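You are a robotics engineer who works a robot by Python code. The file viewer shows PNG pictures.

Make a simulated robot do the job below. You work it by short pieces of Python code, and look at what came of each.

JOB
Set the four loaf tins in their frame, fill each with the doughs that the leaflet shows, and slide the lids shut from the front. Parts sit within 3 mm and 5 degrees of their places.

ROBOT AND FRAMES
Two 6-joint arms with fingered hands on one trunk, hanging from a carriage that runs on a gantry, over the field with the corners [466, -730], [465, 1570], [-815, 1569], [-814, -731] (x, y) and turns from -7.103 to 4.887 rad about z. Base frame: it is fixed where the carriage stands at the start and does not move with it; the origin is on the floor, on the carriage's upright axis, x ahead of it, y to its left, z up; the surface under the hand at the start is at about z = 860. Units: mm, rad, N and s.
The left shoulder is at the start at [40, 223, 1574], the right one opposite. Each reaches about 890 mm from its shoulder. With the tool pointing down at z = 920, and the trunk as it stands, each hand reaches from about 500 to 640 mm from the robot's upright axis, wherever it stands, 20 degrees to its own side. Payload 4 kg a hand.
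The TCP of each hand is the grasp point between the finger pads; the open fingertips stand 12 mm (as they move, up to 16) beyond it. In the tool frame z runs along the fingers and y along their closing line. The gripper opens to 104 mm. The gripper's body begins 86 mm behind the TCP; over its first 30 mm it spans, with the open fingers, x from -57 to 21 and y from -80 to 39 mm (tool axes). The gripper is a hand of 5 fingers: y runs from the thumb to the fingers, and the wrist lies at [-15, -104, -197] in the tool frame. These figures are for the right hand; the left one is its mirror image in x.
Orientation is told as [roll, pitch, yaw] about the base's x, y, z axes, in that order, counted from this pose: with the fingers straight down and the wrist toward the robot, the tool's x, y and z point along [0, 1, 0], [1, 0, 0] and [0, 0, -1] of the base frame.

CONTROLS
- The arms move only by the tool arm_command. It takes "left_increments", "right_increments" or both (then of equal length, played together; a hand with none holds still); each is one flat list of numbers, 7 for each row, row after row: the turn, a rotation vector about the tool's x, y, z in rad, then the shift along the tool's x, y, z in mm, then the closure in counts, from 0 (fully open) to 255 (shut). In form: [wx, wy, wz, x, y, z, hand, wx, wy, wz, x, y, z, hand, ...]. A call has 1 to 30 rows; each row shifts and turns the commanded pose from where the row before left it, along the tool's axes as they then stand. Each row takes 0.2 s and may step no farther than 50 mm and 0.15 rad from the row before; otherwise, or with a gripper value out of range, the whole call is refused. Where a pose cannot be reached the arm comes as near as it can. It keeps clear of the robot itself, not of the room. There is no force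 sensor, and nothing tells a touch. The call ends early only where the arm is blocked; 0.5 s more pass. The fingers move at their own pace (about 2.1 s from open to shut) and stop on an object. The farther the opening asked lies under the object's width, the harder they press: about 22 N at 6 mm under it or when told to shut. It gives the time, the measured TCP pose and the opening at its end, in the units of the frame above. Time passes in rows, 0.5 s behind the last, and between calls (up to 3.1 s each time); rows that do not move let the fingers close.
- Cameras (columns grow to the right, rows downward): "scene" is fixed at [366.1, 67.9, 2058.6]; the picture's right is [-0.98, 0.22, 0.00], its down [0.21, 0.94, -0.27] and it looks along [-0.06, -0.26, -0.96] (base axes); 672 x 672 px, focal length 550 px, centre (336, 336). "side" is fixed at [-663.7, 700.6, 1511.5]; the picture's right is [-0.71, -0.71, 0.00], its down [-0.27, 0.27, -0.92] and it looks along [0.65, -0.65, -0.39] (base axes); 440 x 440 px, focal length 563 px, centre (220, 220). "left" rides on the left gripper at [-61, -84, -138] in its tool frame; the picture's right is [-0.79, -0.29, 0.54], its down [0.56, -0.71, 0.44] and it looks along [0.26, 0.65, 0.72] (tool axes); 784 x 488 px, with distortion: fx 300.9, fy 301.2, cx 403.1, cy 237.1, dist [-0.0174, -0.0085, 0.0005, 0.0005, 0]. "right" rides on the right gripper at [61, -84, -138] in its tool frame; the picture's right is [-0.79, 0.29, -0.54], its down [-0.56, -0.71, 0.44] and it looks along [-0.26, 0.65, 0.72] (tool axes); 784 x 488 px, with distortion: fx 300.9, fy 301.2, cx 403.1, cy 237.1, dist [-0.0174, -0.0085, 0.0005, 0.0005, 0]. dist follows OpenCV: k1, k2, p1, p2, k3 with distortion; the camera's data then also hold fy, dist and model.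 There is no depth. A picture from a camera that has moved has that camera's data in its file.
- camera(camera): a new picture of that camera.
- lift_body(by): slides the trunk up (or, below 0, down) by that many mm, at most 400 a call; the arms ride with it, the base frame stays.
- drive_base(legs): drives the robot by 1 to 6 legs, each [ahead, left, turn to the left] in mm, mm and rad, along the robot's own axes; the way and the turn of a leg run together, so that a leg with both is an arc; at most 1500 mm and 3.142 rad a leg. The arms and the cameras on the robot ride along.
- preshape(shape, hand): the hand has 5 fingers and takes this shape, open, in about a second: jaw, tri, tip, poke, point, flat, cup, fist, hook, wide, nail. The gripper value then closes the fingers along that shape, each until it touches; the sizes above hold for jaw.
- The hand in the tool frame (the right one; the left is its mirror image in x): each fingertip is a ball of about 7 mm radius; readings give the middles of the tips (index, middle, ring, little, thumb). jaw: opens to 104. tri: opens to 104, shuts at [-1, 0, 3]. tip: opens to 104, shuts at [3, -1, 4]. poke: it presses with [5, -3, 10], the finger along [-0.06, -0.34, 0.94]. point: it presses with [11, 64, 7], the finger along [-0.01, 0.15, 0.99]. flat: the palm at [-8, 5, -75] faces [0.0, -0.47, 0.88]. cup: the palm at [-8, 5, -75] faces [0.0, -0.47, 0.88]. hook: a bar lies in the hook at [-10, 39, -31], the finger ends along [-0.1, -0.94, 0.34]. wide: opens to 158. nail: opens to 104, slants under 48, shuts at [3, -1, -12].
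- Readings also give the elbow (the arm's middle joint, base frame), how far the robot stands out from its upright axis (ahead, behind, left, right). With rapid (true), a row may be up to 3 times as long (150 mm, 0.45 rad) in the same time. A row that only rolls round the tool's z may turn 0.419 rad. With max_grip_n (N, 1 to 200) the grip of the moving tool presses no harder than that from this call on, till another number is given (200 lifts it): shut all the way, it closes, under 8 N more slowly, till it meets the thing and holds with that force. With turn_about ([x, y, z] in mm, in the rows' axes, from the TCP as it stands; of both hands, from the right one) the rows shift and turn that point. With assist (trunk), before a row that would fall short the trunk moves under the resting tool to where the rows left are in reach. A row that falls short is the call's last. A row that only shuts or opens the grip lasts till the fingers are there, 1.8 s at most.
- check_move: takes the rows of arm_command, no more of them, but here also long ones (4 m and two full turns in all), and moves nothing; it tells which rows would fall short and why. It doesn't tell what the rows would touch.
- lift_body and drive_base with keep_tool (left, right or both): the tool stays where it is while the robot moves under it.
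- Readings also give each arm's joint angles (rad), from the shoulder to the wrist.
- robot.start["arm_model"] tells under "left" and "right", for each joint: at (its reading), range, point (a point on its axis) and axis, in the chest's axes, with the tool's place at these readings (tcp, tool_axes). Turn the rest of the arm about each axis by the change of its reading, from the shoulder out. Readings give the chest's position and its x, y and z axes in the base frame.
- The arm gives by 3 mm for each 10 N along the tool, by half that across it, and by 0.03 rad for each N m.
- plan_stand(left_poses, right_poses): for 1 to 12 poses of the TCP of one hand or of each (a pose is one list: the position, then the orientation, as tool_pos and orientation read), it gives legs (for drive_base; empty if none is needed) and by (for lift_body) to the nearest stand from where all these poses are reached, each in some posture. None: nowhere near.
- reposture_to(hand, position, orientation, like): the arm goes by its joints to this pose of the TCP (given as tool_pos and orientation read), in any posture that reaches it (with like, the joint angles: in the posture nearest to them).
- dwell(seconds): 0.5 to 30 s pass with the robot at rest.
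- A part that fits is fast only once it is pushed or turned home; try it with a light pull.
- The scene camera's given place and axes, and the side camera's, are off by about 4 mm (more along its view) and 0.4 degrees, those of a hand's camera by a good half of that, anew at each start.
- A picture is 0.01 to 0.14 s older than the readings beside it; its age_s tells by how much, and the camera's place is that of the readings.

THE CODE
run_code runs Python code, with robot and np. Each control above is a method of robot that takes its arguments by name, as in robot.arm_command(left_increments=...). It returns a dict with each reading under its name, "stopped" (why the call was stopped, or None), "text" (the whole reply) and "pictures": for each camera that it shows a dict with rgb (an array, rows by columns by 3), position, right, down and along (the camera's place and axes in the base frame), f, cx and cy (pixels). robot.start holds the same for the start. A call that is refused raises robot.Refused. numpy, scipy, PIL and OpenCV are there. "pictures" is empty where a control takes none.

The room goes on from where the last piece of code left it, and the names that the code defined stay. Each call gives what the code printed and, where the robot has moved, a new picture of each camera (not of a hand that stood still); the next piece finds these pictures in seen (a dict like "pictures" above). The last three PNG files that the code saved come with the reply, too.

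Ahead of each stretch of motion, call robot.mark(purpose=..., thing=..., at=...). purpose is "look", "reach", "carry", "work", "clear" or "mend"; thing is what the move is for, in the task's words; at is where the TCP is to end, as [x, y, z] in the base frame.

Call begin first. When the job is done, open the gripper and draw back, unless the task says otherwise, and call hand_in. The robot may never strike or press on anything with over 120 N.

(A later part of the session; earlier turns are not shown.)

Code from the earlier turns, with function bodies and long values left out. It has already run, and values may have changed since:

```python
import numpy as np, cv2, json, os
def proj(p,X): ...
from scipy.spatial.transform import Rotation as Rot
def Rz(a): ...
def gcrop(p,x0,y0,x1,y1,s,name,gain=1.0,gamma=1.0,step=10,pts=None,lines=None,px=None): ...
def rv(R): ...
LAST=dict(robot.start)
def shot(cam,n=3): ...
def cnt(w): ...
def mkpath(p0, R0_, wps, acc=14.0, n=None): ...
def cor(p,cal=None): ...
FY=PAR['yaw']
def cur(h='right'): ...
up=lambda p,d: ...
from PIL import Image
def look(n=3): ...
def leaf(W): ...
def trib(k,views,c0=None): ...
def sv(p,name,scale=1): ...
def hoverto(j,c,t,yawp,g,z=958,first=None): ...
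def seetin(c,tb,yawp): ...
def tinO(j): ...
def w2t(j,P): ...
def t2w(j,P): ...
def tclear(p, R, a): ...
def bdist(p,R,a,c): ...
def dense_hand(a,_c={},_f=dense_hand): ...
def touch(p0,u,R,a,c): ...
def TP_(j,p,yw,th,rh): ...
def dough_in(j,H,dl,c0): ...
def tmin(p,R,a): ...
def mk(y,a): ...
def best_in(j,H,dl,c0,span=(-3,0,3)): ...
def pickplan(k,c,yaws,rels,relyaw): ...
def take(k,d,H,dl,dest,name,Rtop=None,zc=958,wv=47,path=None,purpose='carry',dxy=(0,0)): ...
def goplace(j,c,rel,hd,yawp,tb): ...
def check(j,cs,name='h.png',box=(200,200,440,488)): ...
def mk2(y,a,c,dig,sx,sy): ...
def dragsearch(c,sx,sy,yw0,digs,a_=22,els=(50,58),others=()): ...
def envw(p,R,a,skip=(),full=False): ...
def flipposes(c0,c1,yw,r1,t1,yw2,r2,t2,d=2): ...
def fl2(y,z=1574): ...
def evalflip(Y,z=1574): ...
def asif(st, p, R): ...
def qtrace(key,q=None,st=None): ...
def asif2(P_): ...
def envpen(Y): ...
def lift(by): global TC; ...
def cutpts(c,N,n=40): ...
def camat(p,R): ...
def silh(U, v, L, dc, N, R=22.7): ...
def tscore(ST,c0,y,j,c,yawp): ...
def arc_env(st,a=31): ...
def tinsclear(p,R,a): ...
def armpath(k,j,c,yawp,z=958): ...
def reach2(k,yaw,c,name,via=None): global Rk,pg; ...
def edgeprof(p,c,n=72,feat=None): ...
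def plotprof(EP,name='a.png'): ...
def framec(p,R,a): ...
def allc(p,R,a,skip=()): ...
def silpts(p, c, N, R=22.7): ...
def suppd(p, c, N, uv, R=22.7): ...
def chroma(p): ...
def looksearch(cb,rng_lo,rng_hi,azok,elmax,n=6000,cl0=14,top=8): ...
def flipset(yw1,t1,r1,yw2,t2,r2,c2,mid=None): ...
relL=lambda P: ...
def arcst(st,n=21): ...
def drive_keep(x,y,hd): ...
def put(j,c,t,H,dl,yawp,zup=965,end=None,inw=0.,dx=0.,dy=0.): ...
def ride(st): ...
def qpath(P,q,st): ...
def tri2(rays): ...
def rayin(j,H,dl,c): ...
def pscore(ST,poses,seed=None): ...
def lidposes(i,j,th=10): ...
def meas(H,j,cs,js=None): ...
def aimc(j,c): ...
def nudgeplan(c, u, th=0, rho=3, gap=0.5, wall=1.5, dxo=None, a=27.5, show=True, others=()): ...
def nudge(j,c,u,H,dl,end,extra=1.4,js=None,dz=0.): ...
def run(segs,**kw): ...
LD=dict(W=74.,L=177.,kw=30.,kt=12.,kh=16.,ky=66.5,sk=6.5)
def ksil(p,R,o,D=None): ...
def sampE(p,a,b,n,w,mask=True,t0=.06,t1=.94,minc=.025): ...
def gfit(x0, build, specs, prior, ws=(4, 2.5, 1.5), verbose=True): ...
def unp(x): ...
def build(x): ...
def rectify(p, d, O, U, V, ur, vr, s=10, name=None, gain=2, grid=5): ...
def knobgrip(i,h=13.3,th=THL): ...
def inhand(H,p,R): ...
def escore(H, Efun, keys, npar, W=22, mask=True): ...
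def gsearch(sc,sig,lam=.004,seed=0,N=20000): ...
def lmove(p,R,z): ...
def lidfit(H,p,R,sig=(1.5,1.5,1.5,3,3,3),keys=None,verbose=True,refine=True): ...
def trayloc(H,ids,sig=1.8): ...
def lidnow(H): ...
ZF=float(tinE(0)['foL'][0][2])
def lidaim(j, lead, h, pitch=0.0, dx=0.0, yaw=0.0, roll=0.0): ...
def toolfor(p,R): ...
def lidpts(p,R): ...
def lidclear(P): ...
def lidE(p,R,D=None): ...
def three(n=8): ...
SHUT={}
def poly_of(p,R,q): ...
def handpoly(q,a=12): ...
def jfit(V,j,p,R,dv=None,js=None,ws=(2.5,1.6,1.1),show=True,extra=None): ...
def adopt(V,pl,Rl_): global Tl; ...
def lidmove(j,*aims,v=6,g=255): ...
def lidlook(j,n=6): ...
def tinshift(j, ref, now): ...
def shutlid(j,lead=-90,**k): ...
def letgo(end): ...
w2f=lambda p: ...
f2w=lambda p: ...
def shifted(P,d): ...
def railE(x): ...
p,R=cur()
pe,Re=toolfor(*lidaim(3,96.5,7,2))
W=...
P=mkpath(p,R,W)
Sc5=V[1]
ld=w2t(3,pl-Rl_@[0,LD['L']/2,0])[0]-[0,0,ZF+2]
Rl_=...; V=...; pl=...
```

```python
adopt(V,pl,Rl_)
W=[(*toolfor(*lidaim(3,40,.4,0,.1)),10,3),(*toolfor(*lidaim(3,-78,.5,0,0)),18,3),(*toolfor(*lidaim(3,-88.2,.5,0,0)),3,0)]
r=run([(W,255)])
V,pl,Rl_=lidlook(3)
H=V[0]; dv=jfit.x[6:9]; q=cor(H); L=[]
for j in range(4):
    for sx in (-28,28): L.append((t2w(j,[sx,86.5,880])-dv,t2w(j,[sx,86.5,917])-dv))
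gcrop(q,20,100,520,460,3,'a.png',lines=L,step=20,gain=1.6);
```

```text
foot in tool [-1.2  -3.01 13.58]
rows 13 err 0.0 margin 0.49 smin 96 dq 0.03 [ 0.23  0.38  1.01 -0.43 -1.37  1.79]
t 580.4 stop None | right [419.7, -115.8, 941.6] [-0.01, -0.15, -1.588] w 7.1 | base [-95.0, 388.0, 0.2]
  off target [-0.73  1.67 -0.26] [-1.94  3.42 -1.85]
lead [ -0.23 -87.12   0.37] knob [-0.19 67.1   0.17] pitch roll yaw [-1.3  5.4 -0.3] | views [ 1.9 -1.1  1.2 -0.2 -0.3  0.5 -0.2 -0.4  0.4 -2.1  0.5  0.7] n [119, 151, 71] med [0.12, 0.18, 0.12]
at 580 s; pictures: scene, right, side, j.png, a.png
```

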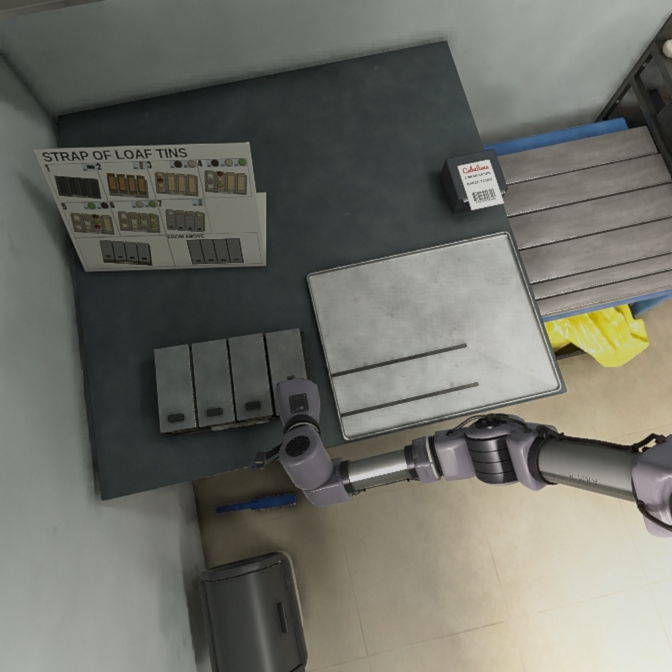

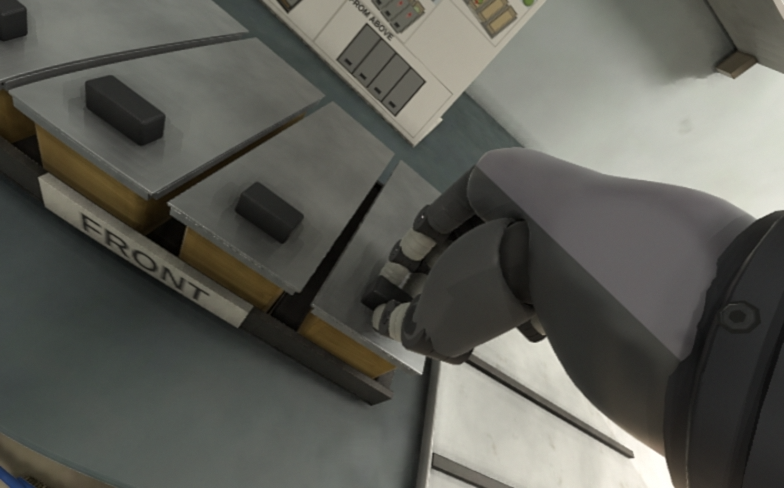

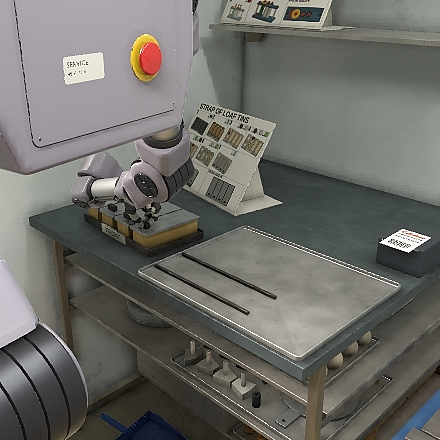

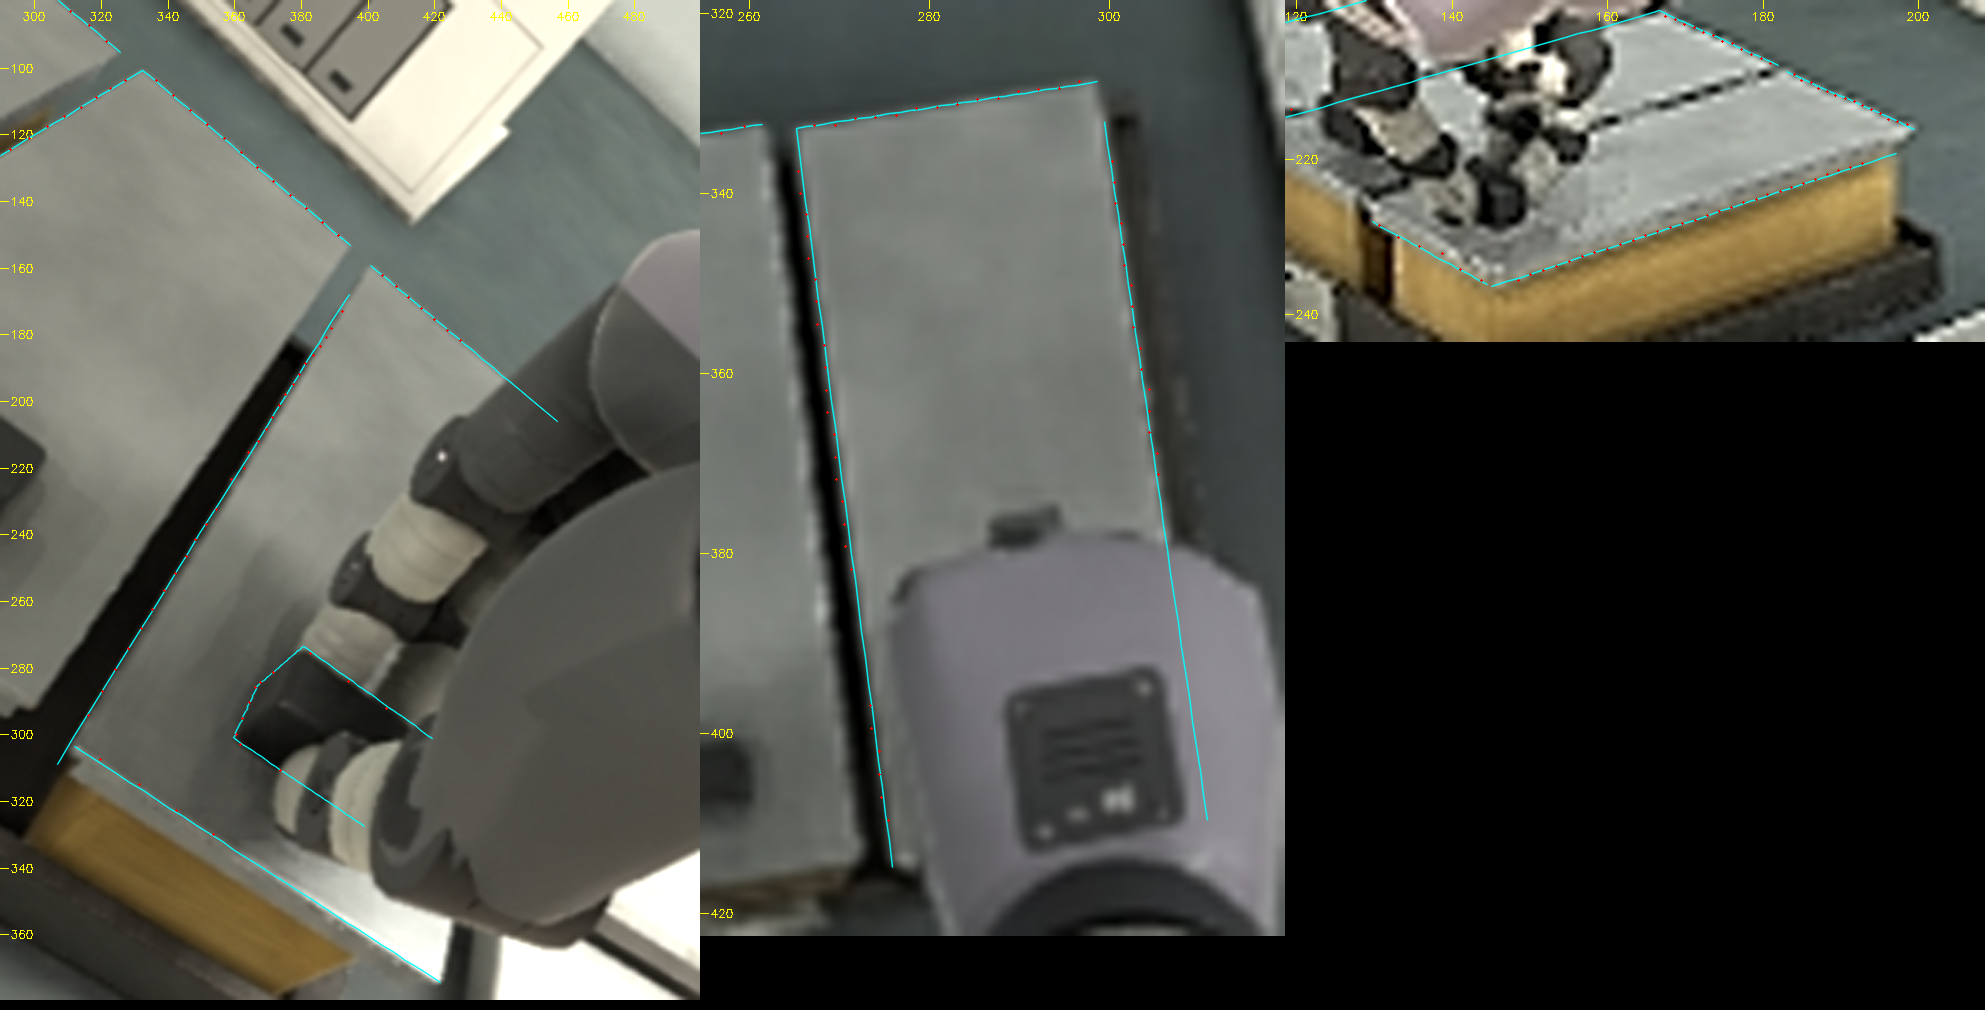

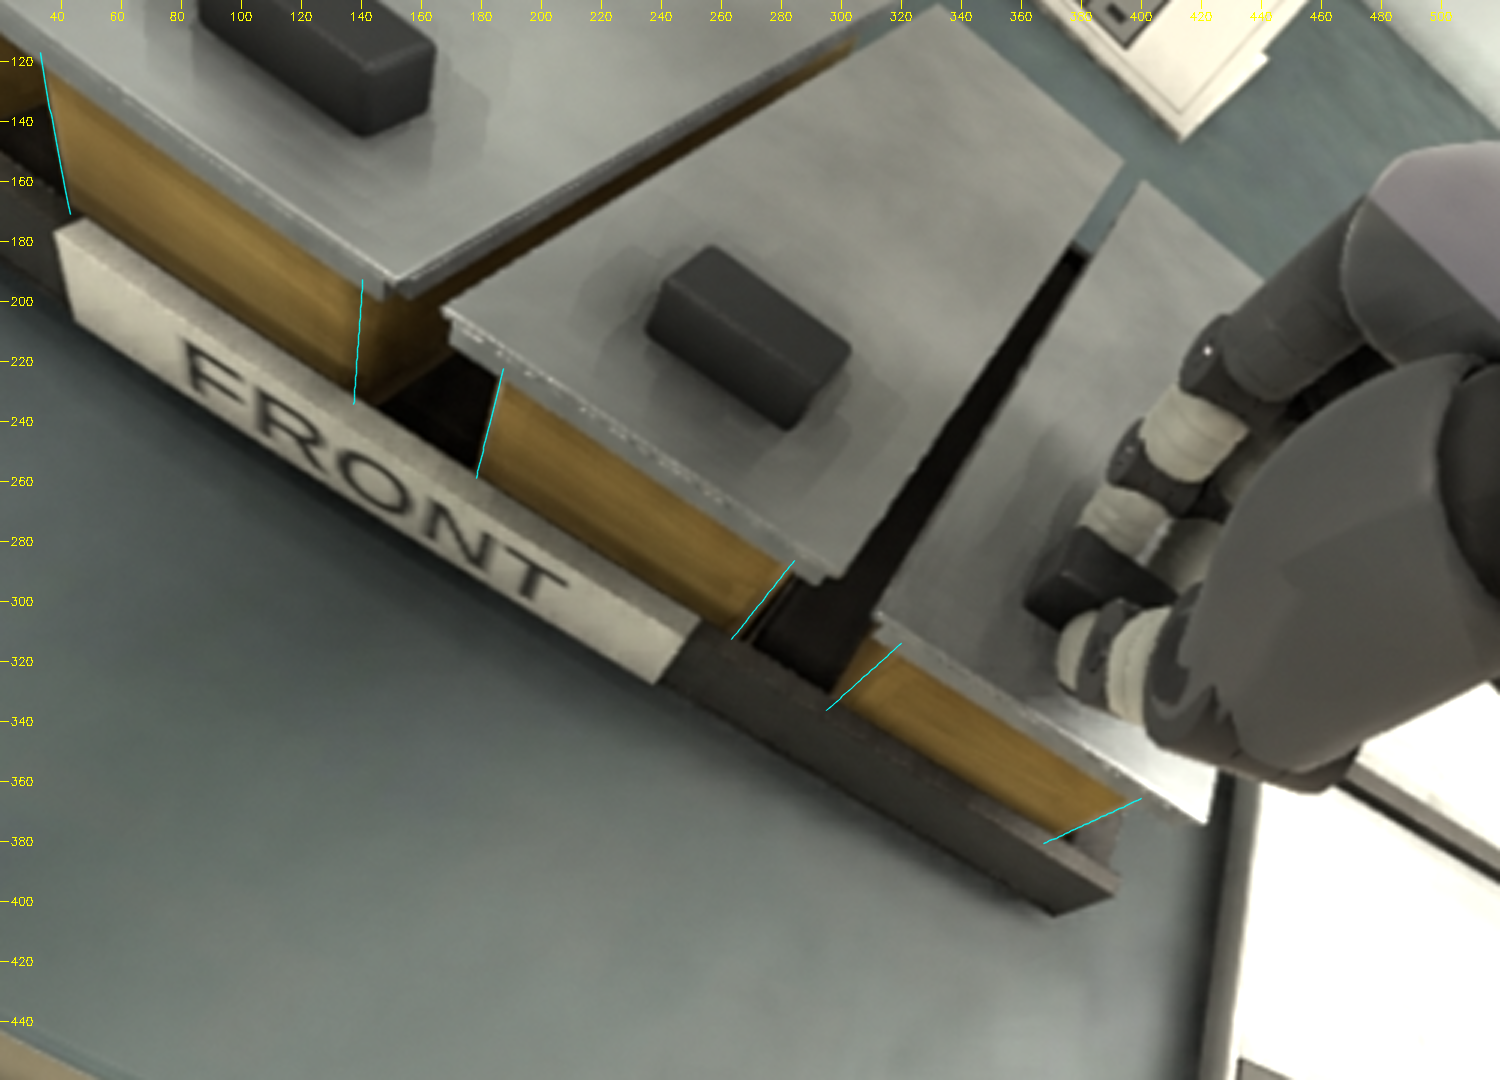

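```python
SHUT[3]=(pl,Rl_); p,R=cur(); pa=p+[-70,130,105]
robot.mark(purpose='clear',thing='lid',at=pa.tolist())
g=lambda n:[cnt(25)]*3+[0]*(n-3)
W=[(p+[0,2,0]-22*R[:,2],R,14,10),(p+[-10,20,60],R,25,25),(pa,R,25,0)]
print([(a.round(0)) for a,A in mkpath(p,R,W)])
r=run([(1,cnt(25)),(W,g)])
print(LAST['right_opening'] if 'right_opening' in LAST else [k for k in LAST])
```

```text
[array([ 421., -115.,  952.]), array([ 419., -111.,  967.]), array([ 414., -103.,  988.]), array([ 406.,  -89., 1004.]), array([ 395.,  -70., 1013.]), array([ 385.,  -51., 1021.]), array([ 374.,  -31., 1029.]), array([ 364.,  -12., 1037.]), array([ 354.,    5., 1044.]), array([ 350.,   13., 1047.])]
rows 11 err 0.0 margin 0.15 smin 96 dq 0.12 [ 0.03  0.17  1.71 -0.63 -1.86  1.62]
t 584.1 stop None | right [349.0, 14.0, 1046.4] [-0.01, -0.151, -1.588] w 99.0 | base [-95.0, 388.0, 0.2]
  off target [-1.43  1.47 -0.46] [-2.94  3.43 -1.85]
['stopped', 'text', 'clock', 'left_tool_pos', 'left_orientation', 'left_gripper_width', 'left_shape', 'left_fingertips', 'left_joint angles', 'left_elbow', 'right_tool_pos', 'right_orientation', 'right_gripper_width', 'right_shape', 'right_fingertips', 'right_joint angles', 'right_elbow', 'trunk travel left (down, up)', 'robot x, y, heading', 'stands out', 'chest position', 'chest axes', 'pictures', 'arm_model', "left joints allow a turn about the tool's z of", "right joints allow a turn about the tool's z of"]
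at 584 s; pictures: scene, right, side
```

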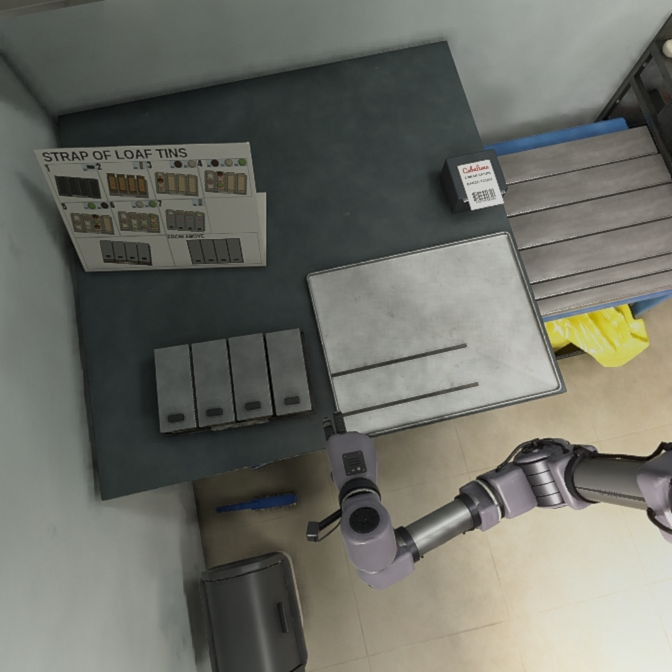

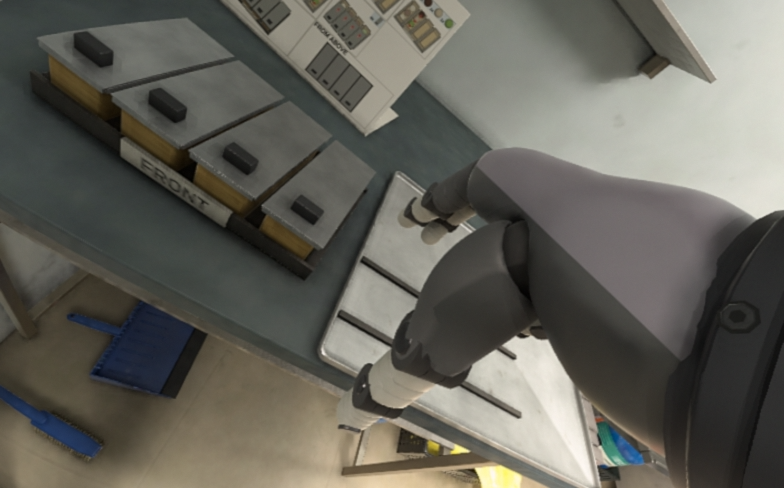

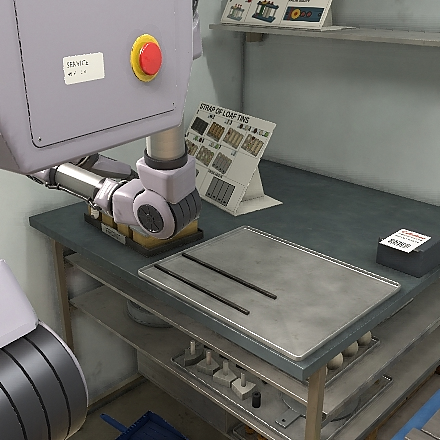

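```python
Sf=shot('scene',12); q=cor(Sf); L=[]
for j in range(4):
    E=lidE(*lidaim(j,-86.7,0)); o=[]
    for k in ('B','F','L','R'):
        if k not in E: continue
        tt,uv,nn=sampE(Sf,*E[k],20,2.0); X=E[k][0]+tt[:,None]*(E[k][1]-E[k][0]); ax=Rz(FY)@([0,1,0] if k in 'BF' else [1,0,0])
        o.append((k,round(float(np.median(((uv-proj(q,X))*nn).sum(1)/((proj(q,X+ax)-proj(q,X))*nn).sum(1))),1))); L.append(E[k])
    print(j,o)
gcrop(q,140,315,330,445,7,'a.png',lines=L,step=20,gain=1.3)
s0=robot.start['pictures']['scene']['rgb']
Image.fromarray(np.hstack([np.asarray(s0,np.uint8),np.clip(Sf['rgb'],0,255).astype(np.uint8)])).save('b.png')
H=look(6); gcrop(cor(H),10,0,420,300,3.5,'c.png',step=0,gain=1.4)
print(LAST['left_gripper_width'],LAST['right_gripper_width'],LAST['left_tool_pos'])
```

```text
0 [('B', 0.8), ('F', 1.0), ('L', -0.9), ('R', 0.0)]
1 [('B', -0.4), ('F', 0.0), ('L', -2.4), ('R', -0.4)]
2 [('B', 0.0), ('F', 0.1), ('L', -1.1), ('R', 0.5)]
3 [('B', 0.2), ('F', 0.4), ('L', -0.8), ('R', 0.6)]
21.7 99.0 [37.4, 654.7, 930.8]
at 584 s; pictures: a.png, b.png, c.png
```

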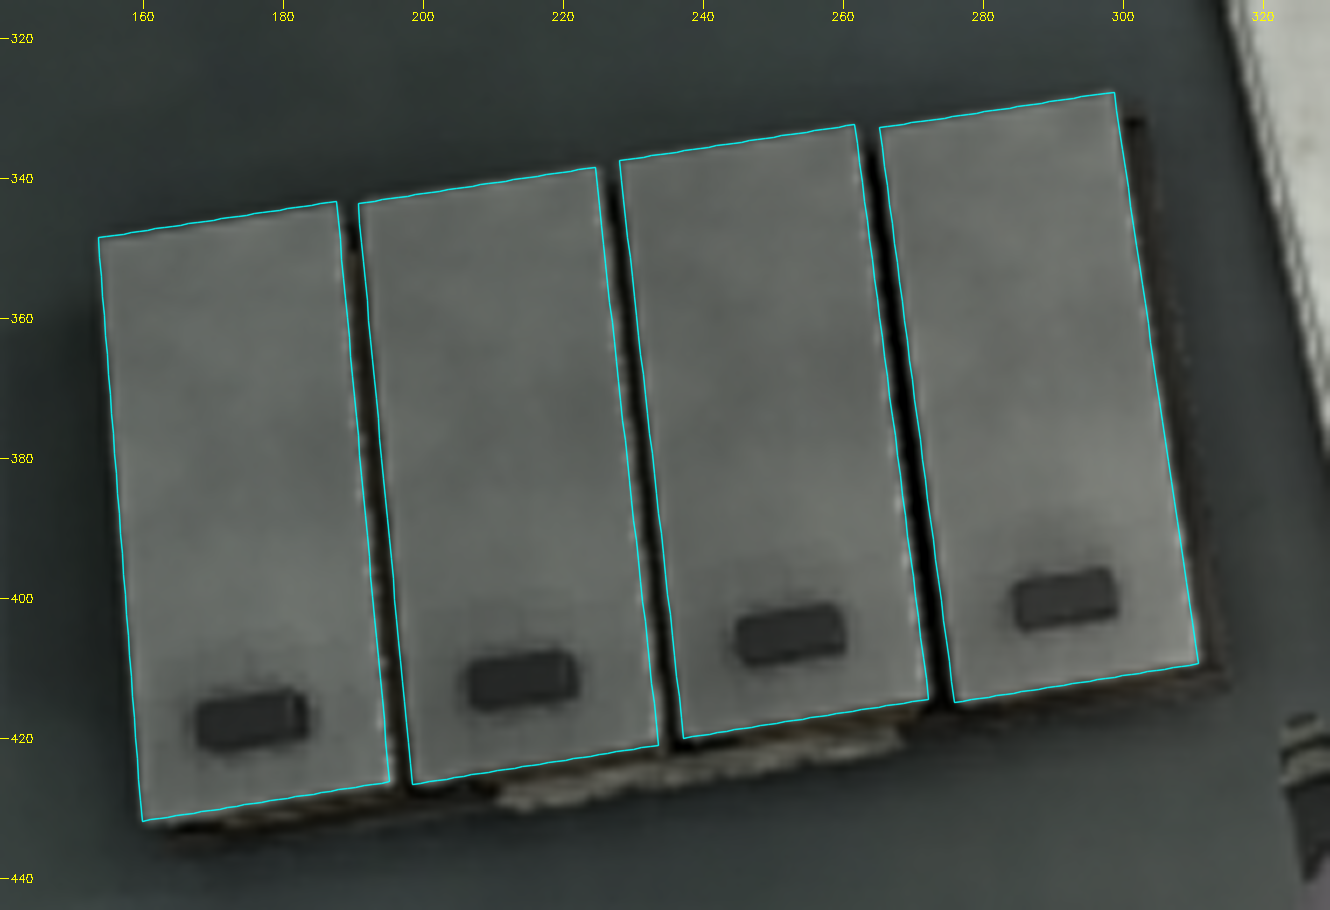

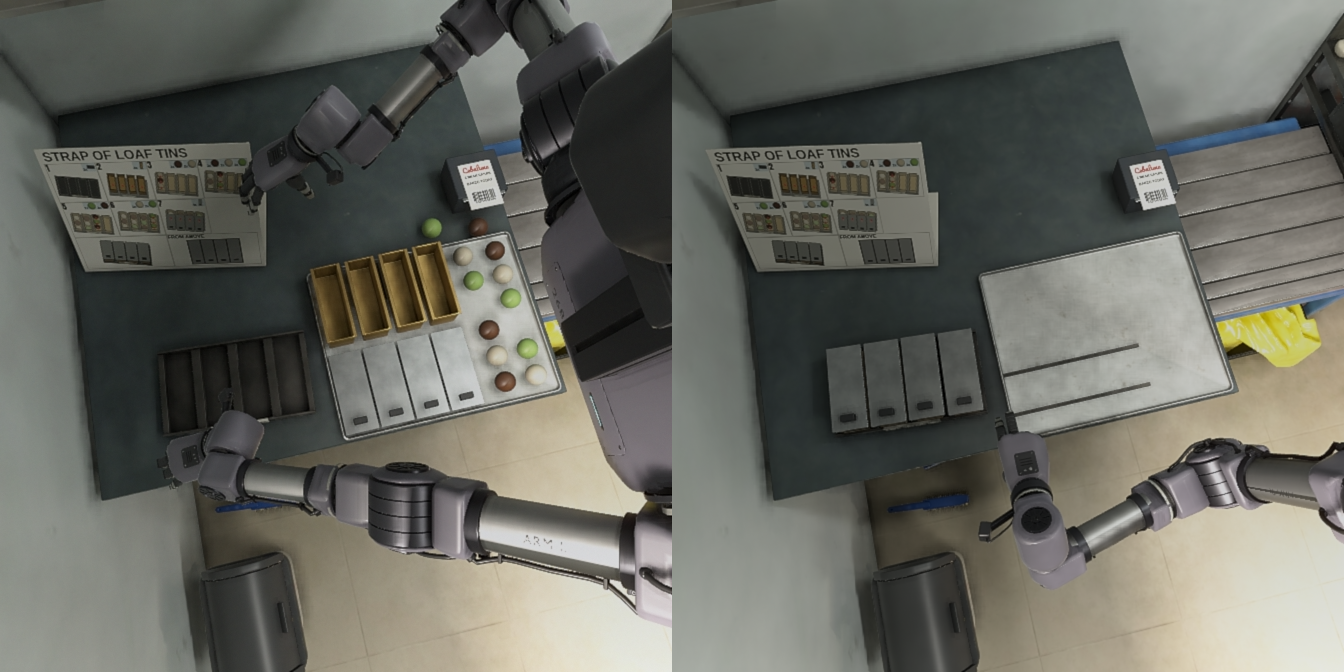

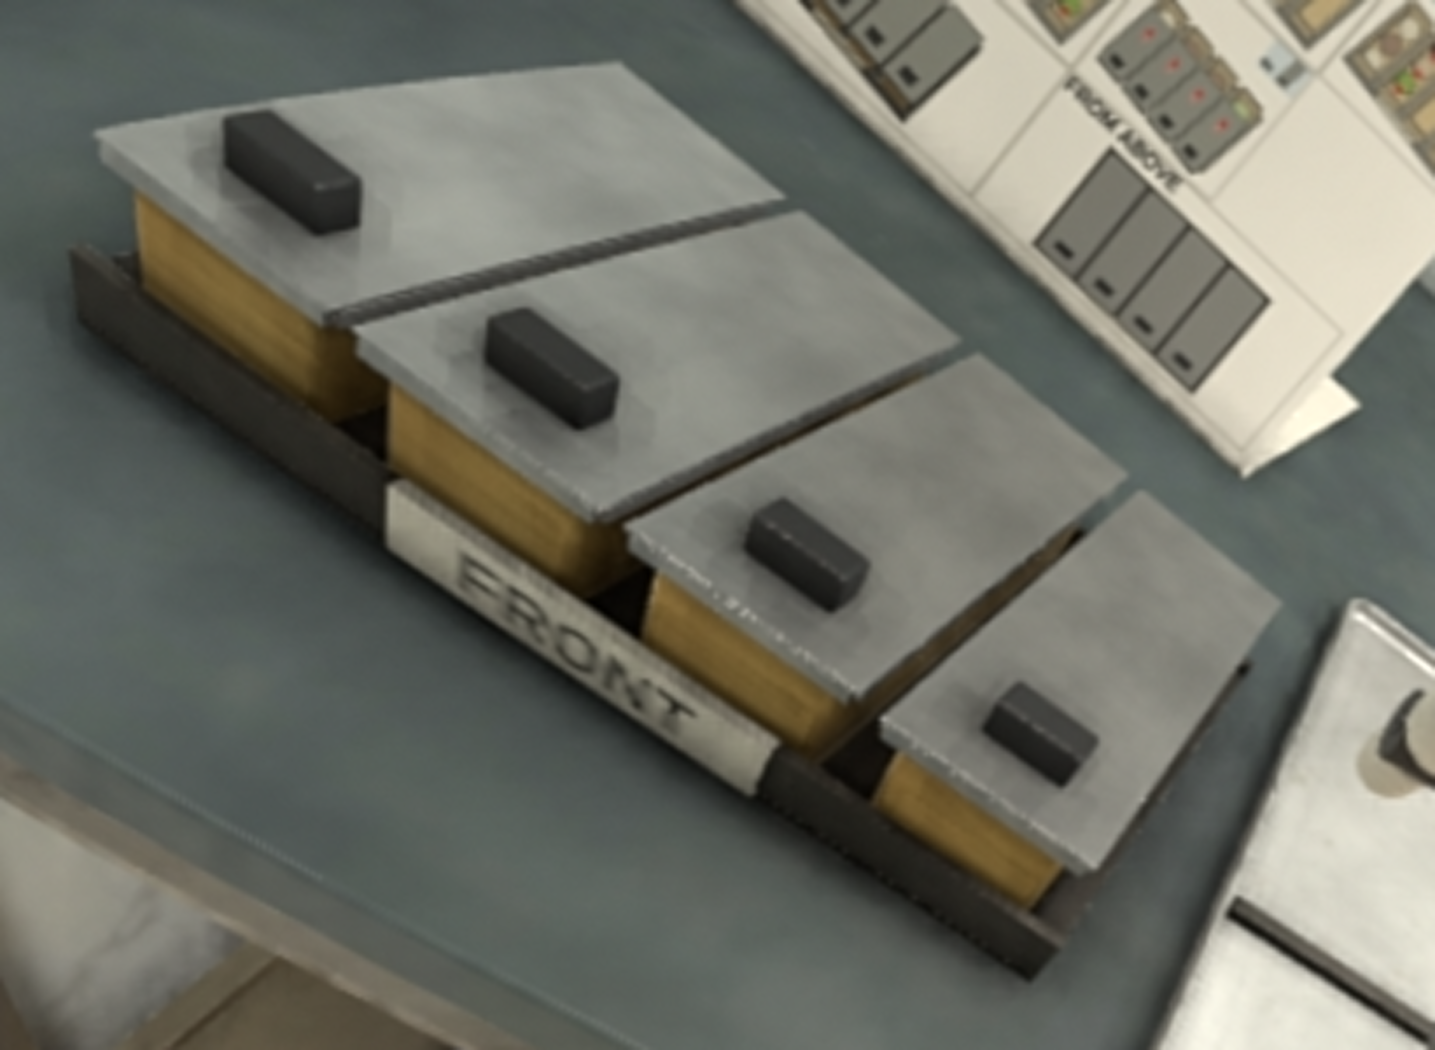

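```python
robot.mark(purpose='clear',thing='left hand',at=list(LAST['left_tool_pos']))
r=robot.arm_command(left_increments=[0,0,0,0,0,0,0]); print(r['stopped'],r['left_gripper_width'],r['right_gripper_width'])
```

```text
None 102.2 99.0
at 586 s; pictures: scene, left, side
```

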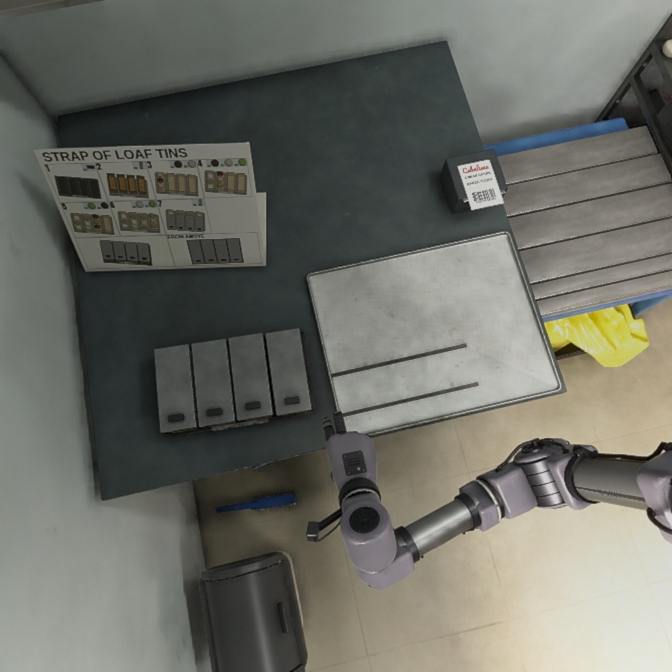

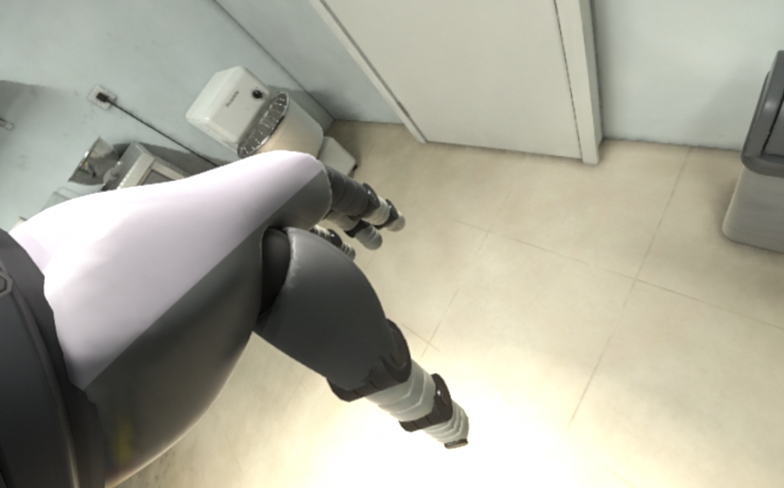

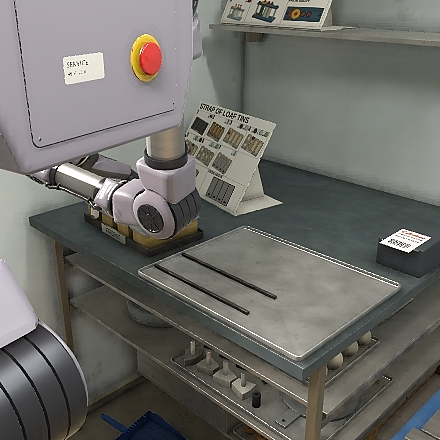

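Request:
hand_in()

```text
Handed in.
```

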